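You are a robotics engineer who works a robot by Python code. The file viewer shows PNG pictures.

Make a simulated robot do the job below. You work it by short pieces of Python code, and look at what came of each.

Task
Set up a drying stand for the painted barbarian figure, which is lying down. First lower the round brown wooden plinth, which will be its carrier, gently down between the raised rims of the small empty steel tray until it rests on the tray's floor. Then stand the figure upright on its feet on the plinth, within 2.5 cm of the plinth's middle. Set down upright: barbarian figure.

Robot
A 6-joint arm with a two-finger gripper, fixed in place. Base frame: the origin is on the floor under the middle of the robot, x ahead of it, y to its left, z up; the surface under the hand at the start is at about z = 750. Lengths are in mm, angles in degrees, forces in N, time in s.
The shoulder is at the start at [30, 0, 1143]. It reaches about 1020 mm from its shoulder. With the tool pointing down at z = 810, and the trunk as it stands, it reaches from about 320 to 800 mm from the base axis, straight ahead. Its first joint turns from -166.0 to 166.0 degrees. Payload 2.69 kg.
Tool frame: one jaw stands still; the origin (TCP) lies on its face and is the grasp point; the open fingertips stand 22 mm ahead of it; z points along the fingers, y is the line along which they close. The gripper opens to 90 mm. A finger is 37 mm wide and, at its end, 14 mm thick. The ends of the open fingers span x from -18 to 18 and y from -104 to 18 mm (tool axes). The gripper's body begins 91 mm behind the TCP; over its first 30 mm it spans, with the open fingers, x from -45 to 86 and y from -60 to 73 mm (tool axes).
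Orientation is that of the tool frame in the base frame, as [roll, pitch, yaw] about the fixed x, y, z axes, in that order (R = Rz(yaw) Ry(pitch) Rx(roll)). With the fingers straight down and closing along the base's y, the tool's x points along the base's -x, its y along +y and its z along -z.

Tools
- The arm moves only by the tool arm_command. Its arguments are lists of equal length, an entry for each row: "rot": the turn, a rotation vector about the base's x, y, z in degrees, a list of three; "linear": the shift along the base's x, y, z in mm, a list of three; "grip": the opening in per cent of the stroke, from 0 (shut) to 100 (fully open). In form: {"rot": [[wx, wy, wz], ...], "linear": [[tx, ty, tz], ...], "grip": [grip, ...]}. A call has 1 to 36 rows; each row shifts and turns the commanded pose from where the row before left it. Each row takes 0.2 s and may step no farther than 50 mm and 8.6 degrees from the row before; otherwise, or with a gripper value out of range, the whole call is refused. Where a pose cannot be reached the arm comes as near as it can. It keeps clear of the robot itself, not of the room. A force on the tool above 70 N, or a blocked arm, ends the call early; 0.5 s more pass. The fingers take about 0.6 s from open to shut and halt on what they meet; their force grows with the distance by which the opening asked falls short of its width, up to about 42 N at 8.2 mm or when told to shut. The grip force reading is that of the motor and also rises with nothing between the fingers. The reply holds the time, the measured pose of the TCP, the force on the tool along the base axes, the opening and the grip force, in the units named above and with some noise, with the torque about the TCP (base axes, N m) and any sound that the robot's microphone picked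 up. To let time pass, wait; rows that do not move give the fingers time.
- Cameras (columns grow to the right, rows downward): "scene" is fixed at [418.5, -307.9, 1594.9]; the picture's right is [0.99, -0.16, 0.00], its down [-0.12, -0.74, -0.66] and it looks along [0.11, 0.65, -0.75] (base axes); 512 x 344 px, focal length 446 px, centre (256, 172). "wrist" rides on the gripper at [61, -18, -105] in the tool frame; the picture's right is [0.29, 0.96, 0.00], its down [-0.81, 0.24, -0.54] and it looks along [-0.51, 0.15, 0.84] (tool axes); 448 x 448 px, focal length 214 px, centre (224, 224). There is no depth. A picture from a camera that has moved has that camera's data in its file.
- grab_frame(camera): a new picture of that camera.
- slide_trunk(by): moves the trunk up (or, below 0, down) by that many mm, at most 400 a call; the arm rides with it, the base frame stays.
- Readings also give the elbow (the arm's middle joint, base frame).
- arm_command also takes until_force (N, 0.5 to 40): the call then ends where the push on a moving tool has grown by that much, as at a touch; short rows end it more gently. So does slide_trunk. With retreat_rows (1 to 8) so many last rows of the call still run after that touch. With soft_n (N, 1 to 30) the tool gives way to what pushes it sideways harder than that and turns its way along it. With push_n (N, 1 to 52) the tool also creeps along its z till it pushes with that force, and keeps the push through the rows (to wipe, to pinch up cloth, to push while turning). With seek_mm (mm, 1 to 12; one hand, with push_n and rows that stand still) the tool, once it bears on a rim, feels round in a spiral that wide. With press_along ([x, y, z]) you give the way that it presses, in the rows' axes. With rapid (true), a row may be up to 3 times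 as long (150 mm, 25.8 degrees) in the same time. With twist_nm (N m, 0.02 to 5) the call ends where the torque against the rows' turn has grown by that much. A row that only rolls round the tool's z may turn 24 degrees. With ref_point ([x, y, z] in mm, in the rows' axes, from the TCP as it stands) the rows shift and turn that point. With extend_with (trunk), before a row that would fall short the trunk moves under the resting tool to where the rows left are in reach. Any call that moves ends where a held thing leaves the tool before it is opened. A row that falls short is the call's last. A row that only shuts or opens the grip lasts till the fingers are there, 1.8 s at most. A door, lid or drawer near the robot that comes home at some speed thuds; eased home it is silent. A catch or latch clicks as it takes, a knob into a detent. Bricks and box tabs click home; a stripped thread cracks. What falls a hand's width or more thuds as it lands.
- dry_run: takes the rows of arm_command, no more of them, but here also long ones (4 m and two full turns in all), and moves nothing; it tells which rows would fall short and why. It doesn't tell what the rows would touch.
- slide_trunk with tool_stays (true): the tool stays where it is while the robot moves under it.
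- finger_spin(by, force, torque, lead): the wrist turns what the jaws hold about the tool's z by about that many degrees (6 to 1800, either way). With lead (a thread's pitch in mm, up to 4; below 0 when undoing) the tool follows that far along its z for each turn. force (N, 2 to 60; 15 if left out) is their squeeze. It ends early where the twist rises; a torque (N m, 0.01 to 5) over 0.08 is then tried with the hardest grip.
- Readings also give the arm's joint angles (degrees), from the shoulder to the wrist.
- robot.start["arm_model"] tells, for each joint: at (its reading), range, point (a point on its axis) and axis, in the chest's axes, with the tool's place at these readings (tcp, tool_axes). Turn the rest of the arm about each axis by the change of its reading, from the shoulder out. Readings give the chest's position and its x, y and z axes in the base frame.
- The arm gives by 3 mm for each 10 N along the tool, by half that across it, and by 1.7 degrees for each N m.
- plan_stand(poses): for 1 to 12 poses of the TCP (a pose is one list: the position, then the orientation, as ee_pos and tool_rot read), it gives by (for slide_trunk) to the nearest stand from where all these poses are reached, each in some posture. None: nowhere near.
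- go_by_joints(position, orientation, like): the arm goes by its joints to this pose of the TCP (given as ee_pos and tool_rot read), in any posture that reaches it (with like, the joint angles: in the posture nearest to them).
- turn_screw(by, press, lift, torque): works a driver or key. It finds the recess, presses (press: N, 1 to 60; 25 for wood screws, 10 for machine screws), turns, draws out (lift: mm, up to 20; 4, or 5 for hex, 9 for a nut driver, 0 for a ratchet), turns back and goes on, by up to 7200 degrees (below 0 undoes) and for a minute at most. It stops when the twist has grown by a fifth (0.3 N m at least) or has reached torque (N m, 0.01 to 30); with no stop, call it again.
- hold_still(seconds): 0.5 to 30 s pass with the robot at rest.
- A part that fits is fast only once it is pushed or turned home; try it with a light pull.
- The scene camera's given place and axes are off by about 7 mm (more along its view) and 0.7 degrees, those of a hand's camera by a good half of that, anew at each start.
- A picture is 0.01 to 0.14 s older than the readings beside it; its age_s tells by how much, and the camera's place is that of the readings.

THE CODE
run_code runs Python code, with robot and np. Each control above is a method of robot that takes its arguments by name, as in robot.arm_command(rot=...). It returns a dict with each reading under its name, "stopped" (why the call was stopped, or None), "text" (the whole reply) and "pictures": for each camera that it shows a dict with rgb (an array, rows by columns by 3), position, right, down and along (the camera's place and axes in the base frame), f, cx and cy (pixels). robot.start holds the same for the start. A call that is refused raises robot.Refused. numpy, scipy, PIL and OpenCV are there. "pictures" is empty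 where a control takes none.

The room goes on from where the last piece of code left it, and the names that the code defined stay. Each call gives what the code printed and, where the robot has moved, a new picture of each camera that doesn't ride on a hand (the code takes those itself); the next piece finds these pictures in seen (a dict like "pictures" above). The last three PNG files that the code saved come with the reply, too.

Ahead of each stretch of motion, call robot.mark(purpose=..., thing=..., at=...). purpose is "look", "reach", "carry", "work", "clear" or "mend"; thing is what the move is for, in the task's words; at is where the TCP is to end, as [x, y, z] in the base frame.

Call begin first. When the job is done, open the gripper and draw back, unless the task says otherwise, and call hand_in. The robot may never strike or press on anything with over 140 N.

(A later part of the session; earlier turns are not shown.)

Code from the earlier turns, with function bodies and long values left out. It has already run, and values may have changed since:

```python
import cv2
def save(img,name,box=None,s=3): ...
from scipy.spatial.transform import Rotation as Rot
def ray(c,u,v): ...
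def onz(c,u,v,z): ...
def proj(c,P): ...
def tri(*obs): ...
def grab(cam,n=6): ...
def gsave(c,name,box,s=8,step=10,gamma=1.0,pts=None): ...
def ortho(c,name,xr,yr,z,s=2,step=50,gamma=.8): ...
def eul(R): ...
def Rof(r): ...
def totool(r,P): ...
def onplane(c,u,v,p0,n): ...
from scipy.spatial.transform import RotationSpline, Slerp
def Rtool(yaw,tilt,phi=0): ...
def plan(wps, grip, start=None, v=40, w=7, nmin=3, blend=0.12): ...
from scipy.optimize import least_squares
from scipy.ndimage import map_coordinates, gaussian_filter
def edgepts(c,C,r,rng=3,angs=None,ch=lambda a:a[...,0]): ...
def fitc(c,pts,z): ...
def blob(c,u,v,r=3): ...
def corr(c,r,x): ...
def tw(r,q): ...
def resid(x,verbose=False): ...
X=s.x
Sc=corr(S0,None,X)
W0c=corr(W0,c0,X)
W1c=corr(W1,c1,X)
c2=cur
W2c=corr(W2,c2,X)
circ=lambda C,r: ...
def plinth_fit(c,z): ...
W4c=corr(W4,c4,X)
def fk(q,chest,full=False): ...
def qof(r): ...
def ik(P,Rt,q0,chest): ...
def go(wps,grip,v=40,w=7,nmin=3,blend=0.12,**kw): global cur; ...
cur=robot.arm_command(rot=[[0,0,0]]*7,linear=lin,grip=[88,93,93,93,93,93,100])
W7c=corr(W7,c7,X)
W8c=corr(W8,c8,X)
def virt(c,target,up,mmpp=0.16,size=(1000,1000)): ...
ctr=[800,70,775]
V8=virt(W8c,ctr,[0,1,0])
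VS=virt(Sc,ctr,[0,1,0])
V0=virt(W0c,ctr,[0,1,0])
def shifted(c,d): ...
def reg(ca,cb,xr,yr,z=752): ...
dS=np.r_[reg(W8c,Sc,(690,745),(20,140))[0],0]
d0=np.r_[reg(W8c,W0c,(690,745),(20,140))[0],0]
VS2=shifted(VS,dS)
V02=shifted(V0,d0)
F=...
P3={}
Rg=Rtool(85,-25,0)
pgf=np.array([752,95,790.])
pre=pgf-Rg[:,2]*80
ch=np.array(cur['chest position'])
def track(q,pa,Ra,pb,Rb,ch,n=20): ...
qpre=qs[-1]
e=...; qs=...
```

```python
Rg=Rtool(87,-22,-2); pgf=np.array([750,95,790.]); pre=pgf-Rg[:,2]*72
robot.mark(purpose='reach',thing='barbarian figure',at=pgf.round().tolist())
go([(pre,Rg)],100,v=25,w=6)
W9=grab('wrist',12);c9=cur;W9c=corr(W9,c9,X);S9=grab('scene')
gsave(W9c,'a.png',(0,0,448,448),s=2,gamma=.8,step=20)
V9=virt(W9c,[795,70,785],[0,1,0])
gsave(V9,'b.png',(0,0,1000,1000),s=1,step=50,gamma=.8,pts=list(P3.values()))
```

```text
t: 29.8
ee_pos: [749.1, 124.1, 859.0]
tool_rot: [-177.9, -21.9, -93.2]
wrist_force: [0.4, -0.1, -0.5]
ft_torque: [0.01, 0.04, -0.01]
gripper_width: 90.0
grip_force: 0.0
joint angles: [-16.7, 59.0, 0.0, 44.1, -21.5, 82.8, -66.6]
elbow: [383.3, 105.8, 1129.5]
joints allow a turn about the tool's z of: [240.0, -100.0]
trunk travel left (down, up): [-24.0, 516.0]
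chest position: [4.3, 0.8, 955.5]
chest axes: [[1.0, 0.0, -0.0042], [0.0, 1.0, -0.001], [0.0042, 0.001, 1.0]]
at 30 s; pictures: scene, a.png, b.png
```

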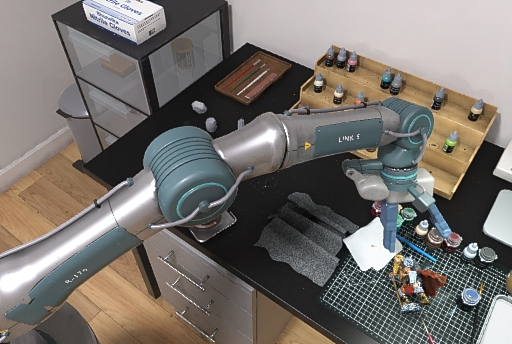

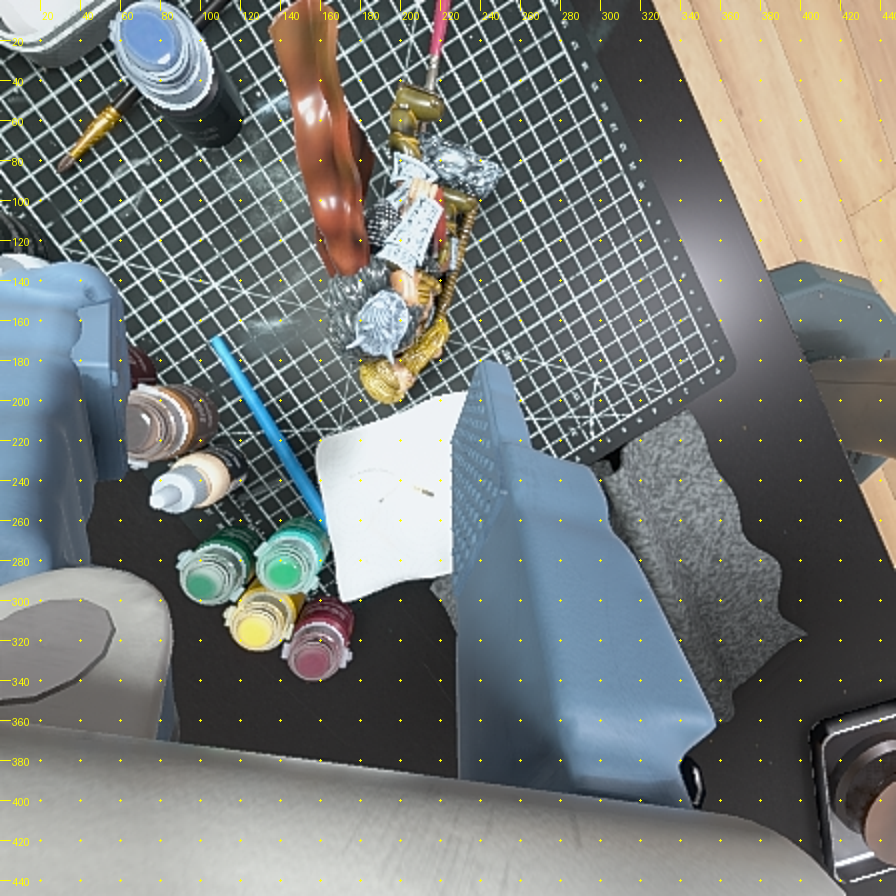

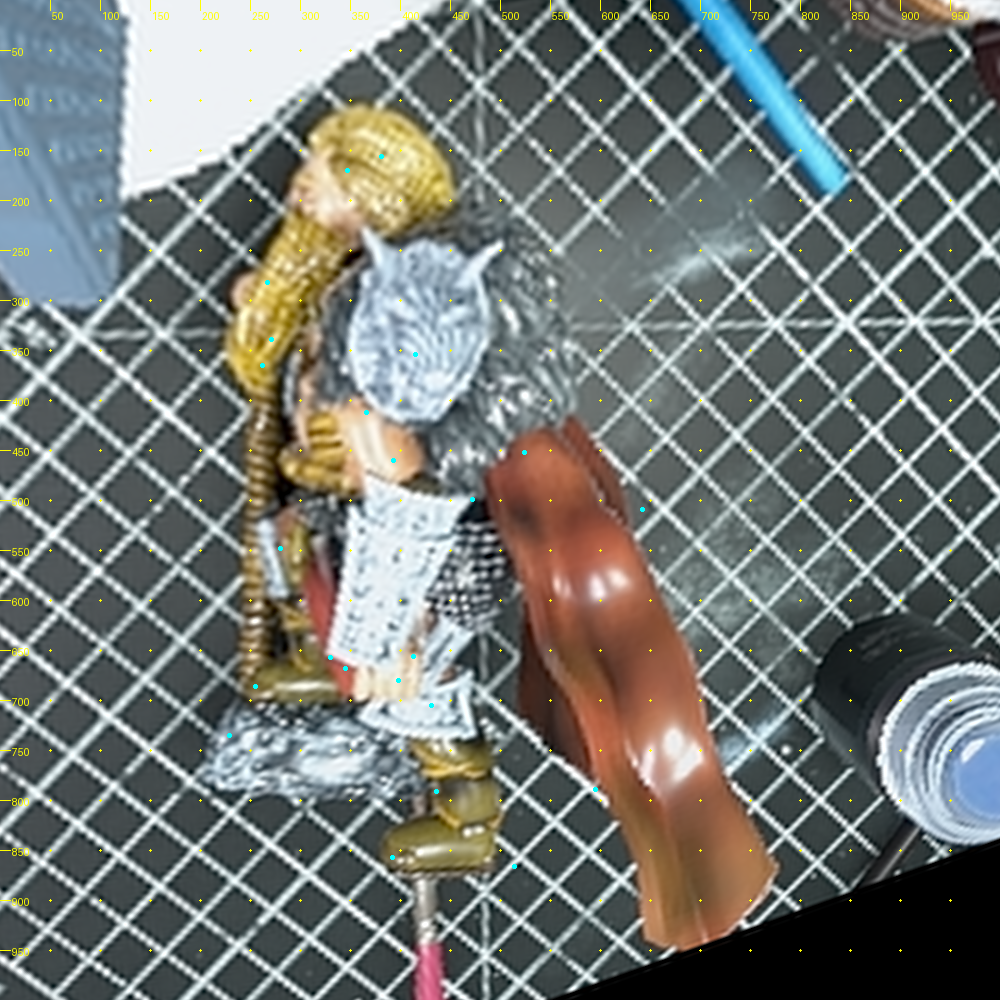

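```python
def reg2(ca,cb,xr,yr,z=752):
    a=ortho(ca,None,xr,yr,z,s=2).mean(2).astype(np.float32);b=ortho(cb,None,(xr[0]-5,xr[1]+5),(yr[0]-5,yr[1]+5),z,s=2).mean(2).astype(np.float32)
    m=cv2.matchTemplate(cv2.GaussianBlur(b,(0,0),1),cv2.GaussianBlur(a,(0,0),1),cv2.TM_CCOEFF_NORMED)
    m=cv2.resize(m,None,fx=5,fy=5,interpolation=cv2.INTER_CUBIC); i,j=np.unravel_index(m.argmax(),m.shape)
    return -np.array([((j+.5)/5-.5-10)/2,-((i+.5)/5-.5-10)/2]),m.max().round(2)
for z in (750,752,754):
  print(z,[reg2(W9c,W8c,xr,yr,z) for xr,yr in [((700,745),(20,90)),((825,860),(85,115)),((720,770),(-20,10)),((660,700),(20,80))]])
# rectified stereo pair: rows are epipolar lines
def rectpair(ca,cb,target,mmpp=.13,size=(760,1150)):
    b=np.array(cb['position'])-np.array(ca['position']);b/=np.linalg.norm(b)
    m=np.array(target)-(np.array(cb['position'])+np.array(ca['position']))/2; a=m-b*(m@b);D=np.linalg.norm(a);a/=D;dn=np.cross(a,b);out=[]
    for c in (ca,cb):
        v=dict(position=np.array(c['position']),along=a,right=b,down=dn,f=D/mmpp,cx=0,cy=0)
        t=proj(v,target);v['cx']=size[0]/2-t[0];v['cy']=size[1]/2-t[1]
        U,V=np.meshgrid(np.arange(size[0])+.5,np.arange(size[1])+.5)
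        P=v['position']+a+b*((U-v['cx'])/v['f'])[...,None]+dn*((V-v['cy'])/v['f'])[...,None]
        uv=proj(c,P).astype(np.float32)-.5
        v['rgb']=cv2.remap(np.asarray(c['rgb'],np.float32),uv[...,0],uv[...,1],cv2.INTER_LANCZOS4).clip(0,255);out.append(v)
    return out
RA,RB=rectpair(W8c,W9c,[785,65,790],mmpp=.14,size=(1100,1100))
gsave(RA,'a.png',(0,0,1100,1100),s=1,step=50,gamma=.8);gsave(RB,'b.png',(0,0,1100,1100),s=1,step=50,gamma=.8)
gsave(corr(S9,None,X),'c.png',(335,150,475,320),s=7,gamma=.7,pts=[tw(c9,[x,y,z]) for x in(-16,16) for y,z in ((0,22),(-104,8),(-96,7))])
```

```text
750 [(array([-2.8, -2.1]), np.float32(0.93)), (array([-4.7, -2.8]), np.float32(0.23)), (array([5.2, 0.3]), np.float32(0.31)), (array([-2.3, -2.2]), np.float32(0.61))]
752 [(array([-1.8, -1.2]), np.float32(0.92)), (array([-3.6, -1.8]), np.float32(0.24)), (array([-2.2, -0.3]), np.float32(0.23)), (array([-1.6, -1.3]), np.float32(0.6))]
754 [(array([-1. , -0.3]), np.float32(0.91)), (array([-2.3, -0.7]), np.float32(0.24)), (array([-1.2,  0.4]), np.float32(0.17)), (array([-0.7, -0.3]), np.float32(0.59))]
at 30 s; pictures: a.png, b.png, c.png
```

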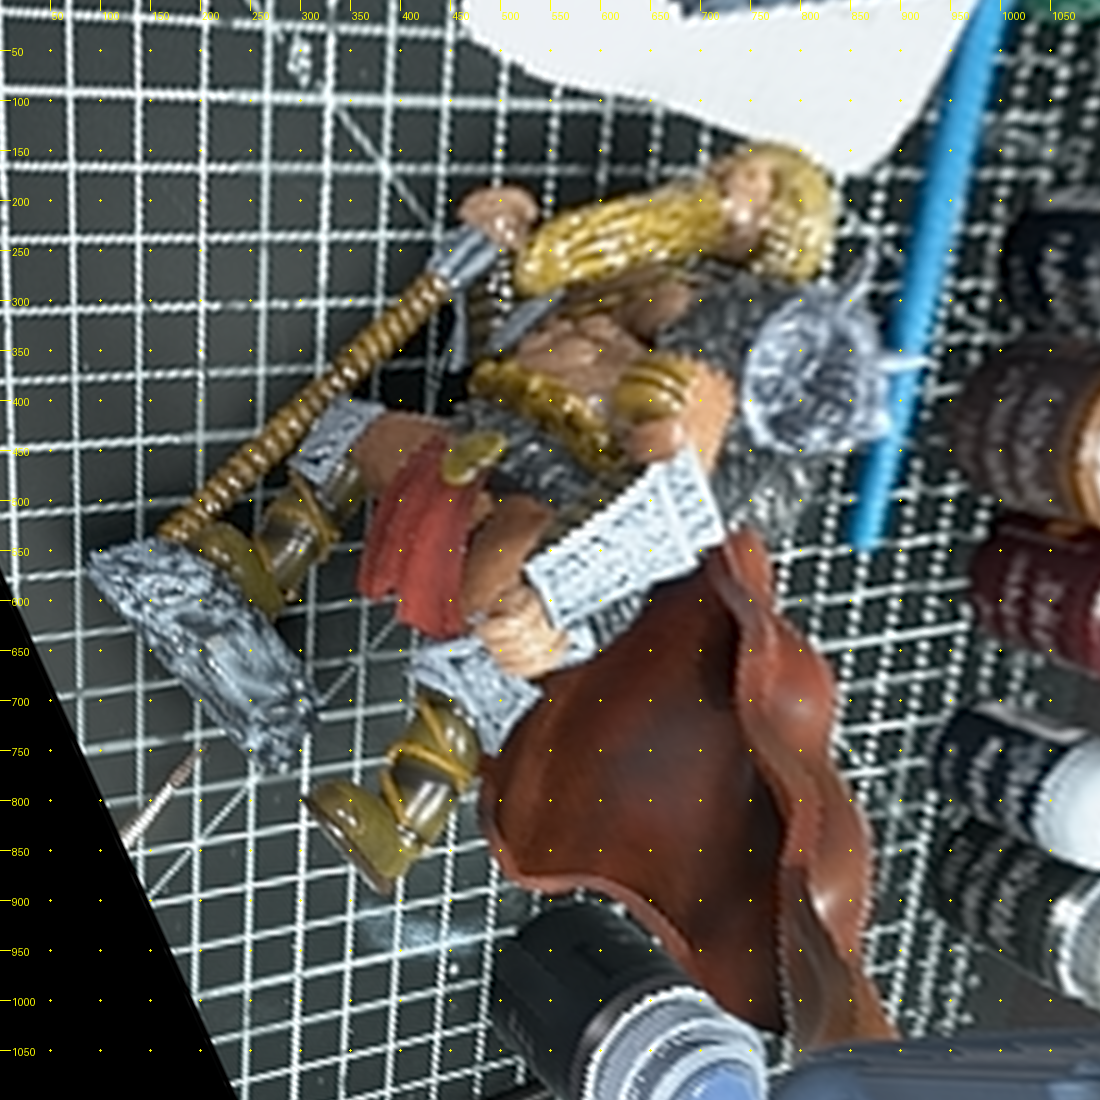

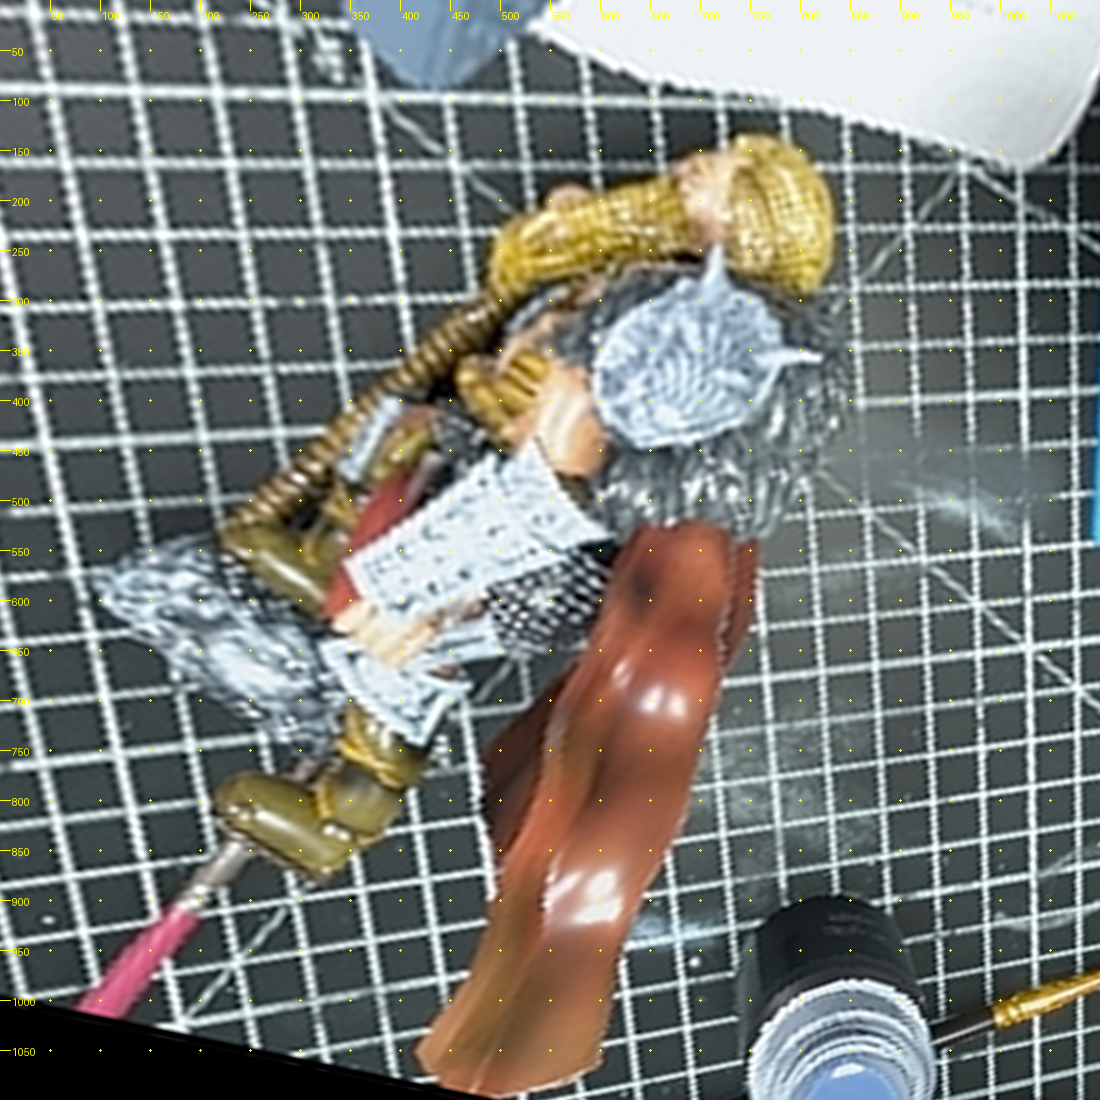

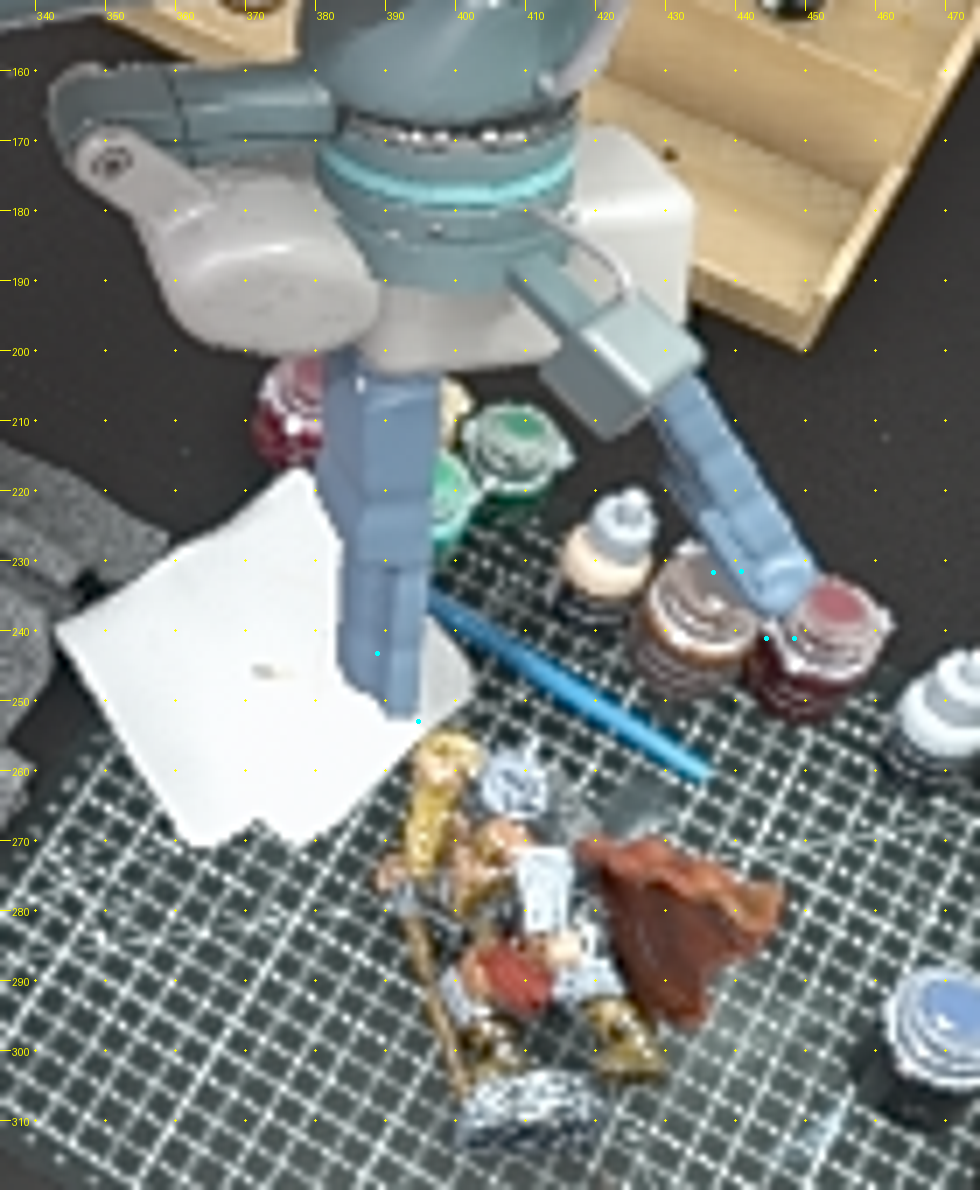

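```python
def posed(c,x):
    c=dict(c);dR=Rot.from_rotvec(x[3:6],degrees=True).as_matrix();c['position']=np.array(c['position'])+x[:3]
    for k in ['right','down','along']: c[k]=dR@c[k]
    return c
def samp(img,uv): return map_coordinates(img,[uv[...,1]-.5,uv[...,0]-.5],order=1,mode='nearest')
def hp(c,s=1.0):
    g=np.asarray(c['rgb'],float).mean(2);h=gaussian_filter(g,s)-gaussian_filter(g,5);return h/np.sqrt(gaussian_filter(h*h,7)+10)
ZM=752.5
regs=[((690,742),(15,105)),((660,700),(30,90)),((745,780),(-8,8)),((792,850),(-15,12)),((825,850),(95,118)),((850,900),(92,108)),((785,800),(150,160))]
G=np.concatenate([np.stack(np.meshgrid(np.arange(*xr,1.),np.arange(*yr,1.),[ZM]),-1).reshape(-1,3) for xr,yr in regs])
x=np.array([-1.8,-1.2,0,0,0,0])
for sg in (1.6,1.0):
    h8,h9=hp(W8c,sg),hp(W9c,sg);t9=samp(h9,proj(W9c,G))
    s=least_squares(lambda x:np.r_[samp(h8,proj(posed(W8c,x),G))-t9,x[:3]/2,x[3:]/.2],x,loss='soft_l1',f_scale=.5,diff_step=None,x_scale=[1,1,1,.3,.3,.3]);x=s.x;print(x,np.std(s.fun))
x8=x;W8d=posed(W8c,x8);RA2=posed(RA,x8);V8d=posed(V8,x8)
dS=np.r_[reg(W9c,Sc,(690,745),(20,140))[0],0];print(dS);VS2=shifted(VS,dS);Sd=shifted(Sc,dS)
F2={'spike2':[(926,360),(818,357)],'spike1':[(870,250),(718,250)],'brTL':[(690,447),(537,443)],'brTR':[(724,543),(612,538)],'brBL':[(526,570),(343,568)],'brBR':[(556,628),(400,622)],'beardtip':[(517,272),(492,270)],
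'rockL':[(92,585),(97,585)],'toe':[(305,797),(213,800)],'heel':[(385,893),(322,885)],'k1':[(342,398),(385,397)],'k2':[(382,408),(403,405)],'k3':[(290,455),(337,455)],'k4':[(322,483),(353,480)],'hb':[(180,528),(238,525)],'hm':[(405,315),(468,315)],
'lk':[(497,752),(422,745)],'lk2':[(541,688),(470,686)],'pauld':[(815,365),(685,362)],'head':[(778,212),(765,212)],'hand':[(500,187),(568,185)],'capeb':[(480,805),(485,805)],'beardmid':[(570,212),(550,210)]}
P4={}
for k,v in F2.items():
    P4[k],e=tri(*[(c,*uv) for c,uv in zip([RA2,RB],v)]);print(k,P4[k],e)
print('cape tip',tri((V9,778,870),(VS2,850,562)),tri((V9,645,940),(VS2,775,615)),tri((V9,690,950),(VS2,800,620)))
V8e=virt(W8d,[772,25,780],[0,1,0],mmpp=.08,size=(1200,600));V9e=virt(W9c,[772,25,780],[0,1,0],mmpp=.08,size=(1200,600));VSe=virt(Sd,[772,25,780],[0,1,0],mmpp=.08,size=(1200,600))
for v,n in [(V8e,'a'),(V9e,'b'),(VSe,'c')]: gsave(v,n+'.png',(0,0,1200,600),s=1,step=50,gamma=.7)
```

```text
[-1.25 -0.44 -1.61 -0.05  0.01  0.02] 0.735218963104913
[-1.24 -0.51 -1.76 -0.02 -0.01  0.04] 0.7163189956812138
[-3.3  2.1  0. ]
spike2 [790.7 110.5 810.8] [array([-0.1,  1.4]), array([-0. , -1.4])]
spike1 [773.1 112.2 810. ] [array([-0.3,  2.6]), array([-0.2, -2.6])]
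brTL [773.2  79.6 809.3] [array([-0. ,  1.2]), array([-0. , -1.2])]
brTR [787.4  75.8 809. ] [array([-0. ,  0.9]), array([ 0. , -0.9])]
brBL [766.7  54.  810.1] [array([0. , 2.7]), array([ 0. , -2.6])]
brBR [775.6  52.2 810. ] [array([0. , 0.8]), array([ 0. , -0.8])]
beardtip [755.2  89.  779.4] [array([-0.1,  1.2]), array([-0.1, -1.2])]
rockL [745.2  17.5 766.8] [array([-0. ,  2.9]), array([ 0.1, -2.9])]
toe [774.1  15.8 797.9] [array([0.1, 5.5]), array([ 0.7, -5.5])]
heel [791.5  13.9 800.6] [array([0. , 0.2]), array([ 0. , -0.2])]
k1 [755.6  62.7 764.6] [array([-0. ,  1.9]), array([-0.1, -1.9])]
k2 [758.4  64.6 770.7] [array([-0.,  1.]), array([-0.1, -1. ])]
k3 [756.1  51.3 763.6] [array([-0. ,  2.5]), array([-0.1, -2.5])]
k4 [760.2  51.1 769. ] [array([-0. ,  1.1]), array([-0. , -1.1])]
hb [752.8  32.6 759. ] [array([-0. ,  1.1]), array([-0. , -1.1])]
hm [756.   79.3 760.7] [array([-0.1,  2.1]), array([-0.2, -2.1])]
lk [788.5  37.5 802.1] [array([0. , 0.4]), array([ 0. , -0.4])]
lk2 [787.8  47.4 801.3] [array([0.1, 2.7]), array([ 0.1, -2.7])]
pauld [779.4  98.9 809. ] [array([-0.1,  1.4]), array([-0.1, -1.4])]
head [775.5 120.5 787. ] [array([-0.3,  2.1]), array([-0.1, -2.1])]
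hand [754.  103.9 759.2] [array([-0.1,  0.8]), array([-0.1, -0.8])]
capeb [801.6  31.3 792.4] [array([0.2, 3.7]), array([ 0.4, -3.7])]
beardmid [755.4 100.4 778.8] [array([-0.1,  1.1]), array([-0.1, -1.1])]
cape tip (array([818.8,  38. , 849.6]), [array([6.1, 1.5]), array([-4.8, -0.4])]) (array([805.1,  28.4, 847.7]), [array([20.1,  6.4]), array([-16.4,  -3.2])]) (array([809.5,  27.7, 848.9]), [array([13.6,  4. ]), array([-11. ,  -1.7])])
at 30 s; pictures: a.png, b.png, c.png
```

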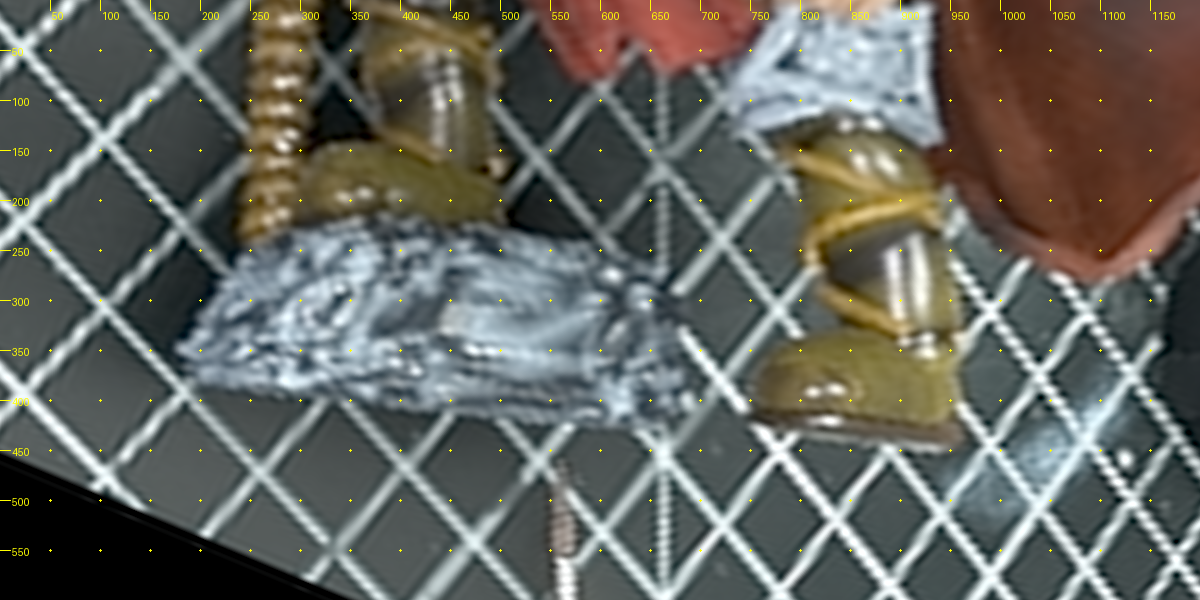

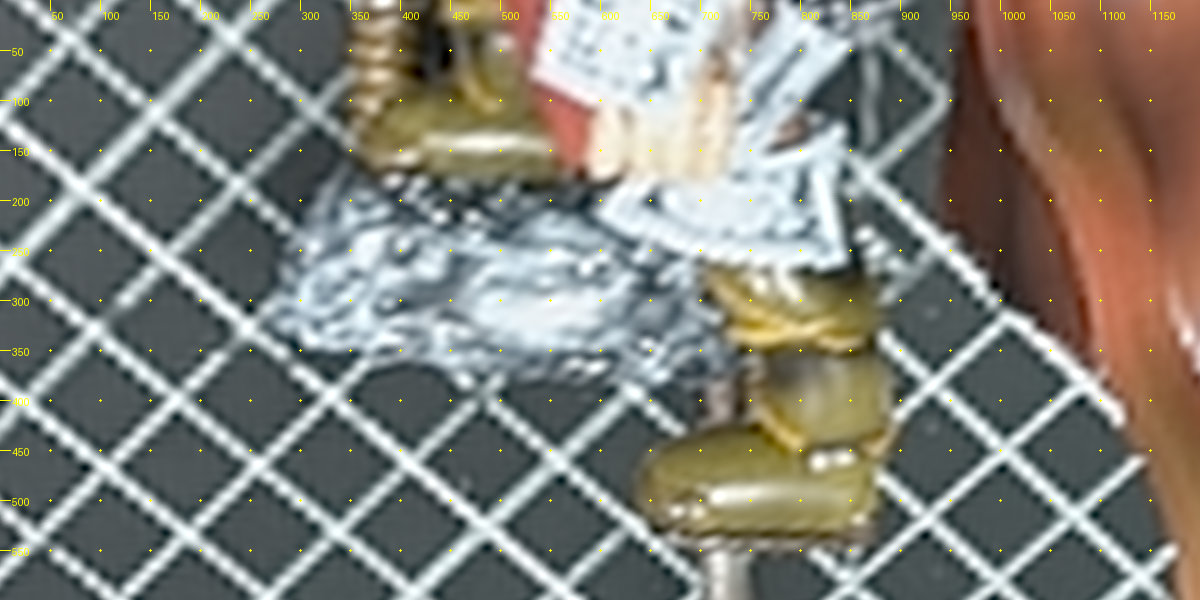

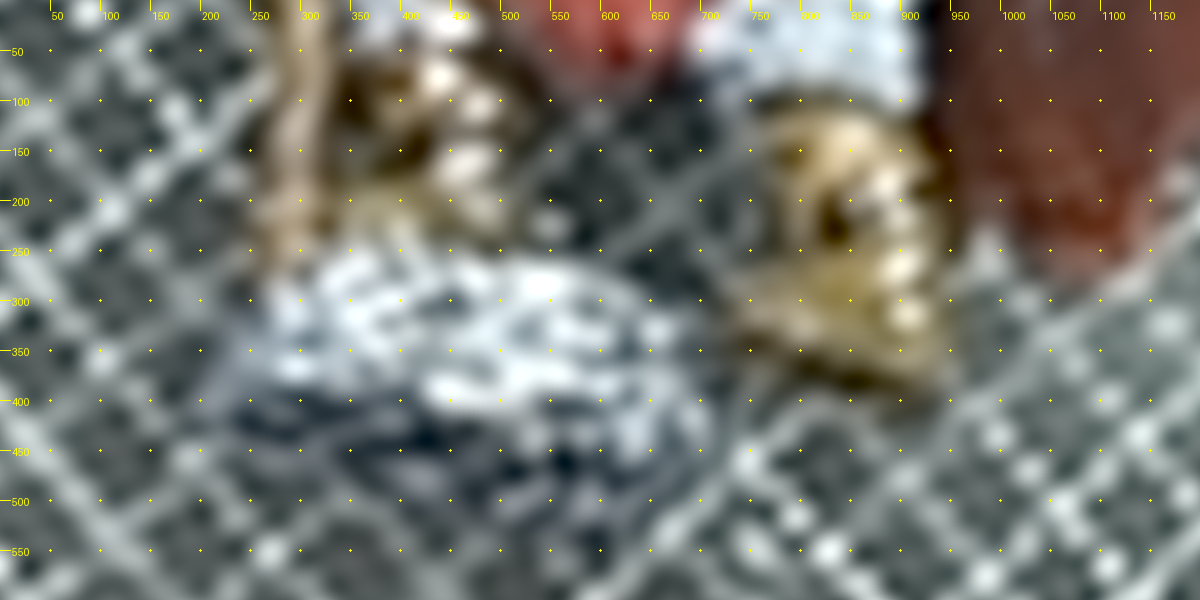

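```python
_,d1=ray(V8e,195,388);pc8,d2=ray(V8e,955,450);n=np.cross(d1,d2);n/=np.linalg.norm(n);n*=np.sign(n[1]);print('normal',n.round(4).tolist())
print({k:round((P4[k]-pc8)@n,1) for k in P4})
rock9=[(268,320),(300,348),(400,368),(500,380),(600,382),(700,385),(735,370)]
boot9=[(637,505),(660,535),(750,545),(850,545),(875,520)]
rockS=[(205,410),(260,450),(340,480),(450,525),(560,535),(650,520),(710,460)]
print(np.array([onplane(V9e,*q,pc8,n) for q in rock9+boot9]));print(np.array([onplane(VSe,*q,pc8,n) for q in rockS]))
print('beard',np.array([onz(V9,*q,779) for q in [(240,385),(228,355),(227,330),(245,300),(265,255)]]))
print('fur',np.array([onz(V9,*q,785) for q in [(520,215),(558,260),(570,330),(581,385),(578,420),(605,470),(630,520)]]))
R=Rof(c2);p=np.array(c2['ee_pos'])
A=np.array([totool(c2,onplane(W2c,*uv,p+16*R[:,0],R[:,0])) for uv in [(44.5,146.5),(55,150),(54,182),(33,131)]])[:,1:]
B=np.array([totool(c2,onplane(W2c,*uv,p+16*R[:,0],R[:,0])) for uv in [(80.3,151),(88,155),(83,184),(72,136.5)]])[:,1:]
print(A,B)
a=(A[:,0]+1j*A[:,1])[:3];b=(B[:,0]+1j*B[:,1])[:3];k=((b-b.mean())*np.conj(a-a.mean())).sum();k/=abs(k);print(np.degrees(np.angle(k)),(b.mean()-k*a.mean())/(1-k))
```

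```text
normal [0.0875, 0.9961, 0.0142]
{'spike2': np.float64(96.9), 'spike1': np.float64(97.0), 'brTL': np.float64(64.5), 'brTR': np.float64(62.0), 'brBL': np.float64(38.5), 'brBR': np.float64(37.5), 'beardtip': np.float64(71.9), 'rockL': np.float64(-0.4), 'toe': np.float64(0.9), 'heel': np.float64(0.6), 'k1': np.float64(45.5), 'k2': np.float64(47.8), 'k3': np.float64(34.2), 'k4': np.float64(34.4), 'hb': np.float64(15.2), 'hm': np.float64(62.1), 'lk': np.float64(23.8), 'lk2': np.float64(33.6), 'pauld': np.float64(84.3), 'head': np.float64(105.2), 'hand': np.float64(86.4), 'capeb': np.float64(18.7), 'beardmid': np.float64(83.3)}
[[744.23  17.95 767.18]
 [747.25  17.61 772.23]
 [755.63  16.84 774.82]
 [763.89  16.1  775.89]
 [772.19  15.38 775.09]
 [780.57  14.65 774.47]
 [783.78  14.42 771.16]
 [774.22  14.9  795.88]
 [775.71  14.71 800.31]
 [782.41  14.11 801.02]
 [790.03  13.45 800.12]
 [792.47  13.3  796.  ]]
[[745.47  17.92 761.49]
 [752.57  17.38 755.75]
 [760.58  16.71 753.32]
 [772.07  15.76 749.12]
 [780.44  14.98 752.51]
 [785.07  14.46 760.26]
 [783.45  14.38 775.87]]
beard [[754.74  88.5  779.  ]
 [753.11  93.22 779.  ]
 [753.14  97.08 779.  ]
 [756.07 101.65 779.  ]
 [759.37 108.46 779.  ]]
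fur [[798.09 114.46 785.  ]
 [804.09 107.68 785.  ]
 [806.11  96.9  785.  ]
 [808.    88.21 785.  ]
 [807.59  82.62 785.  ]
 [812.16  74.37 785.  ]
 [816.5   65.93 785.  ]]
[[ -88.   -12.7]
 [ -83.5  -13.4]
 [ -68.1  -38.6]
 [-101.8    0.9]] [[-76.9  -7. ]
 [-72.5  -9.1]
 [-60.9 -35.2]
 [-89.    8.2]]
-7.84791293010317 (-42.42424308020165-90.52597097637496j)
at 30 s; pictures: none, as the robot has not moved
```

```python
UP=n.copy()
Rg=Rtool(85,-22,-1)
beard=np.array([753,95,779.]);fur=np.array([807.7,88,788.])
pgf=beard-Rg@np.array([1,0.7,9.5])
print(pgf,Rg.T@(fur-pgf),Rg.T@(np.array([752,104,759])-pgf),Rg.T@(np.array([812,74.4,785])-pgf),[ (pgf+Rg@q).round(1) for q in ([-16,0,22],[16,0,22],[16,-60,15],[-16,-60,15])])
robot.mark(purpose='reach',thing='barbarian figure',at=pgf.round().tolist())
go([(pgf+Rg[:,1]*5-Rg[:,2]*35,Rg),(pgf+Rg[:,1]*4.5,Rg)],(100,80),v=14)
W10=grab('wrist',12);c10=cur;W10c=corr(W10,c10,X)
gsave(W10c,'a.png',(40,0,320,300),s=4,gamma=.8,step=20,pts=list(P4.values())+[beard,fur])
print(totool(cur,beard),totool(cur,fur))
```

```text
[753.92  99.43 787.44] [  6.42 -54.52   2.94] [-14.72   2.75  24.68] [ 17.51 -59.86  10.76] [array([754.9, 106. , 761.1]), array([752.3,  76.4, 773. ]), array([812.2,  74.2, 780.5]), array([814.8, 103.7, 768.5])]
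t: 31.8
ee_pos: [747.8, 99.7, 785.8]
tool_rot: [-178.9, -22.3, -94.8]
wrist_force: [0.5, 0.2, 0.3]
ft_torque: [0.03, -0.03, 0.03]
gripper_width: 72.1
grip_force: 0.0
joint angles: [-14.8, 62.2, 0.0, 48.9, -22.0, 76.4, -63.9]
elbow: [395.2, 95.5, 1107.6]
joints allow a turn about the tool's z of: [230.0, -100.0]
trunk travel left (down, up): [-24.0, 516.0]
chest position: [4.4, 0.7, 955.5]
chest axes: [[1.0, 0.0, -0.0043], [0.0, 1.0, -0.0009], [0.0043, 0.0009, 1.0]]
[ 1.4 -5.4  8. ] [  7.  -60.6   1.7]
at 32 s; pictures: scene, a.png
```

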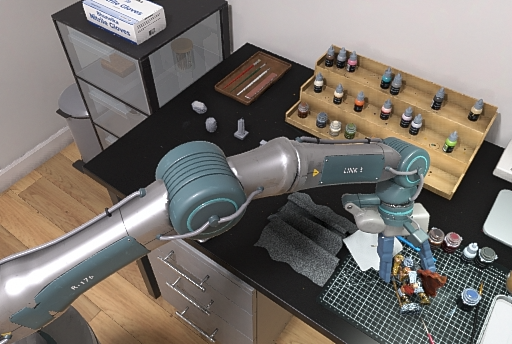

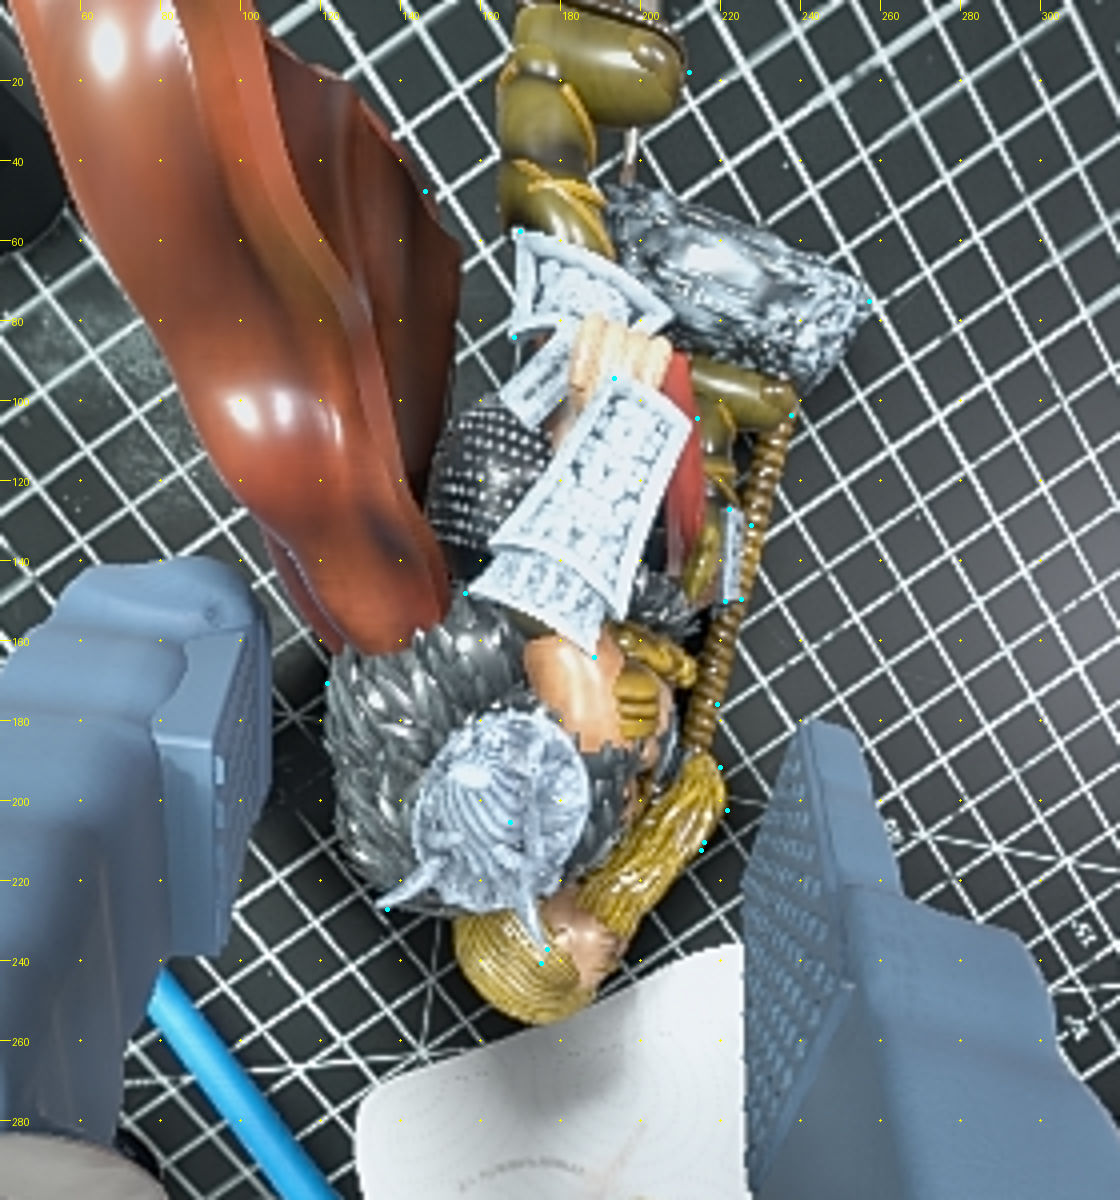

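```python
d=-Rg[:,1]*5.6+np.array([0,1.0,0.8])
cur=robot.arm_command(rot=[[0,0,0]]*7,linear=[(d*.35).tolist(),(d*.4).tolist(),(d*.25).tolist()]+[[0,0,0]]*4,grip=[76,72,68,64,60,56,50]);print(cur['text'])
W11=grab('wrist',12);c11=cur;W11c=corr(W11,c11,X)
gsave(W11c,'a.png',(40,0,320,300),s=4,gamma=.8,step=20,pts=list(P4.values())+[beard,fur])
print(totool(cur,beard),totool(cur,fur))
```

```text
t: 33.6
ee_pos: [755.6, 99.7, 787.4]
tool_rot: [-179.2, -22.1, -94.7]
wrist_force: [-0.8, 0.1, 0.8]
mean force: [-0.13, 0.05, 0.26]
ft_torque: [-0.03, 0.02, -0.01]
gripper_width: 51.1
grip_force: 30.3
joint angles: [-14.6, 64.1, 0.0, 44.9, -21.5, 78.5, -65.1]
elbow: [398.5, 97.1, 1099.3]
joints allow a turn about the tool's z of: [230.0, -100.0]
trunk travel left (down, up): [-24.0, 516.0]
chest position: [4.3, 0.7, 955.5]
chest axes: [[1.0, 0.0, -0.0042], [0.0, 1.0, -0.0009], [0.0042, 0.0009, 1.0]]
[1.4 2.3 9.6] [  7.1 -52.8   3. ]
at 34 s; pictures: scene, a.png
```

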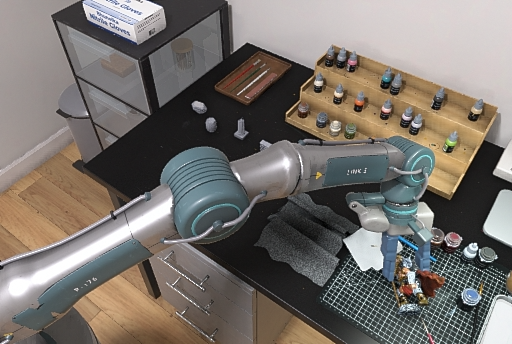

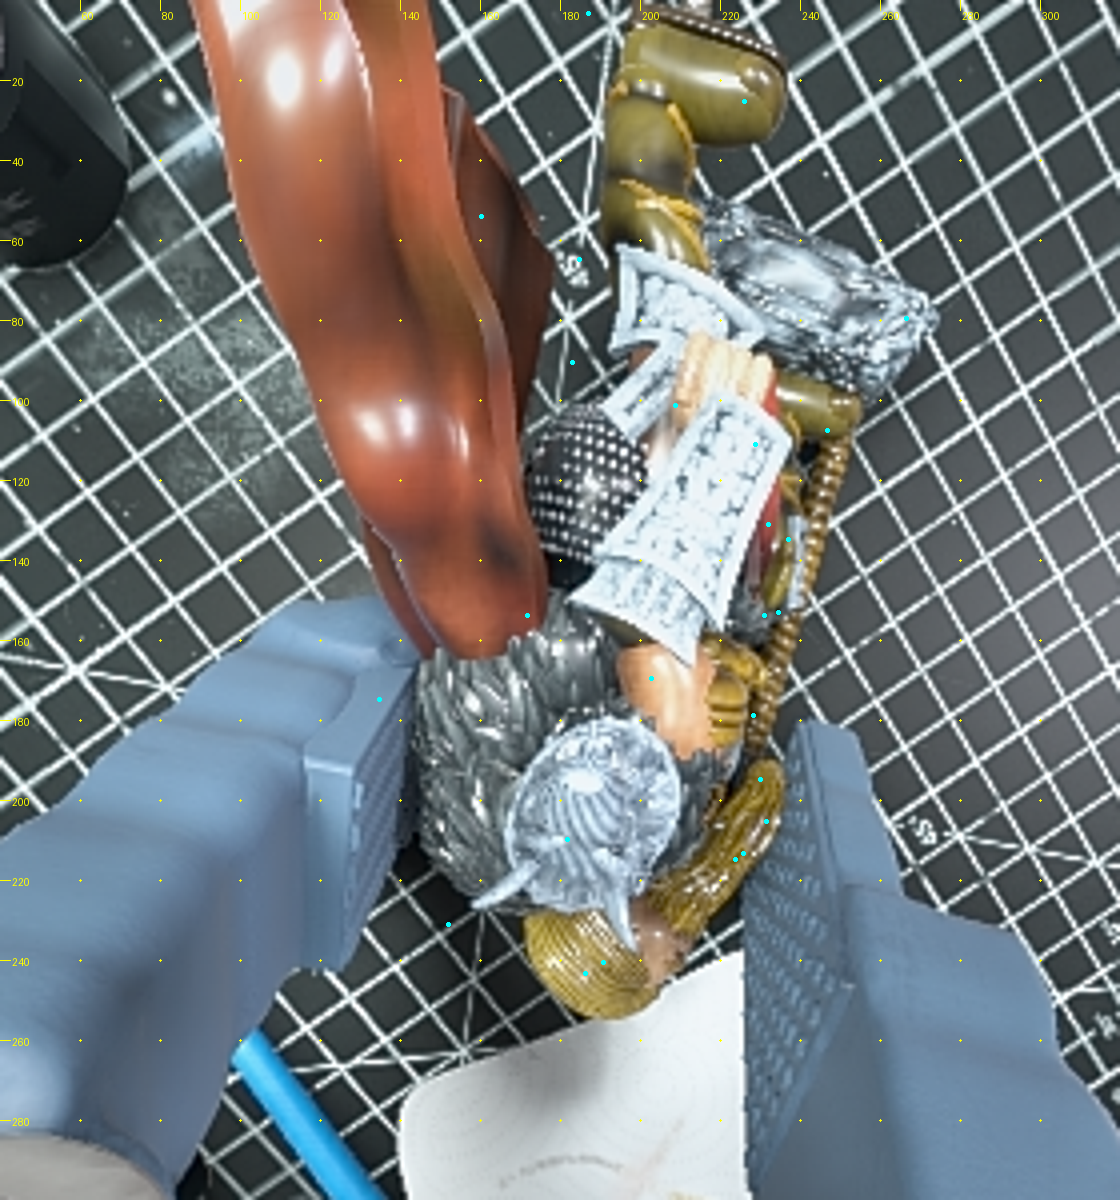

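```python
f10=[((188,163),809.3),((158,148),809),((212,106),810),((194,95),810),((180,140),811),((190,120),811.5),((164,136),810),((196,154),810),
((135,226),810.8),((176,237),810),((172,190),812),((170,212),812),((169,58),802),((168,83),801.3),((185,72),803),((207,79),800),((165,112),797),((160,130),797),((172,97),800),
((205,5),800),((190,-0+5),801),((172,17),802),((183,30),801),((178,45),802),((255,76),767),((240,88),772),((235,68),775),((200,55),774),((218,55),775),((225,80),773),
((232,118),761),((222,158),761.5),((217,175),762),((224,136),767),((211,202),783),((195,220),787),((168,245),793),((188,236),790),((200,175),799),((208,164),789),((140,178),797),((132,205),792),((130,162),790)]
def gray(c): return gaussian_filter(np.asarray(c['rgb'],float).mean(2),.6)
def match(ca,cb,P,T=None,half=4.,rng=5,st=.4):
    g=np.arange(-half,half+.01,st);Q=np.stack(np.meshgrid(g,g,[0.]),-1).reshape(-1,3)+P
    Tq=(lambda x:x) if T is None else T
    t=samp(gray(ca),proj(ca,Q));t=(t-t.mean())/t.std();ub=proj(cb,Tq(Q));gb=gray(cb)
    best=np.zeros(2)
    for r_,s_ in [(rng,.75),(.8,.1)]:
        o=np.arange(-r_,r_+.01,s_);O=np.stack(np.meshgrid(o,o),-1).reshape(-1,2)+best
        v=samp(gb,ub[None]+O[:,None]);v=(v-v.mean(1,keepdims=True))/(v.std(1,keepdims=True)+1e-6);sc=v@t/len(t);best=O[sc.argmax()]
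    return proj(cb,Tq(P))+best,sc.max()
# align W10 to W9 on the mat
regs2=[((715,740),(0,70)),((745,775),(-10,8)),((835,850),(30,70))]
G2=np.concatenate([np.stack(np.meshgrid(np.arange(*xr,.7),np.arange(*yr,.7),[ZM]),-1).reshape(-1,3) for xr,yr in regs2])
h9,h10=hp(W9c,1.),hp(W10c,1.3);t9=samp(h9,proj(W9c,G2))
s=least_squares(lambda x:np.r_[samp(h10,proj(posed(W10c,x),G2))-t9,x[:3]/.7,x[3:]/.1],np.full(6,.01),loss='soft_l1',f_scale=.5);print(s.x);W10d=posed(W10c,s.x)
M=[]
for uv,z in f10:
    P=onz(W10d,*uv,z);u9,sc=match(W10d,W9c,P,rng=2)
    s=least_squares(lambda zz:np.r_[(proj(W9c,onz(W10d,*uv,zz[0]))-u9)/.35*(sc>.7),(zz[0]-z)/2],[z]);M.append(onz(W10d,*uv,s.x[0]))
M=np.array(M);print((M[:,2]-[z for _,z in f10]).round(1))
C0=np.array([780,90,785.])
def Tf(x): 
    Rm=Rot.from_rotvec(x[3:],degrees=True).as_matrix(); return lambda P:(P-C0)@Rm.T+C0+x[:3]
def figpose(cb,x,rngs=(7,3,2)):
    for rng in rngs:
        m=[match(W10d,cb,P,Tf(x),rng=rng) for P in M];U=np.array([a for a,b in m]);ok=np.array([b for a,b in m])>.65
        s=least_squares(lambda x:(proj(cb,Tf(x)(M[ok]))-U[ok]).ravel(),x,loss='cauchy',f_scale=.6);x=s.x
    print('n',ok.sum(),'med res',np.median(abs(s.fun)).round(2),x)
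    return x
x11=figpose(W11c,np.array([-3,-1,0,0,-2,-2.]))
up11=Rot.from_rotvec(x11[3:],degrees=True).apply(UP);print(up11.round(3).tolist(),(Rof(c11).T@up11).round(3).tolist())
gsave(W11c,'a.png',(40,0,320,300),s=4,gamma=.8,step=20,pts=Tf(x11)(M))
```

```text
[-0.33 -0.03  0.49  0.04  0.06  0.1 ]
[-0.2 -1.3  0.1  0.4  0.2  0.2 -0.9 -0.4  2.   0.   0.   1.2  1.2  1.
  0.9 -0.   1.8  2.9  1.2  0.   0.6  0.   0.2 -0.2 -1.8 -0.   0.2  0.5
 -0.9  0.2 -0.1 -1.6  7.2 -0.3  1.5  0.6 -3.7 -1.7  2.3  0.2  4.6  0.
  8.1]
n 37 med res 0.17 [-3.26 -2.29 -0.76  0.07 -0.45 -0.88]
[0.103, 0.995, 0.016] [-0.92, -0.026, -0.391]
at 34 s; pictures: a.png
```

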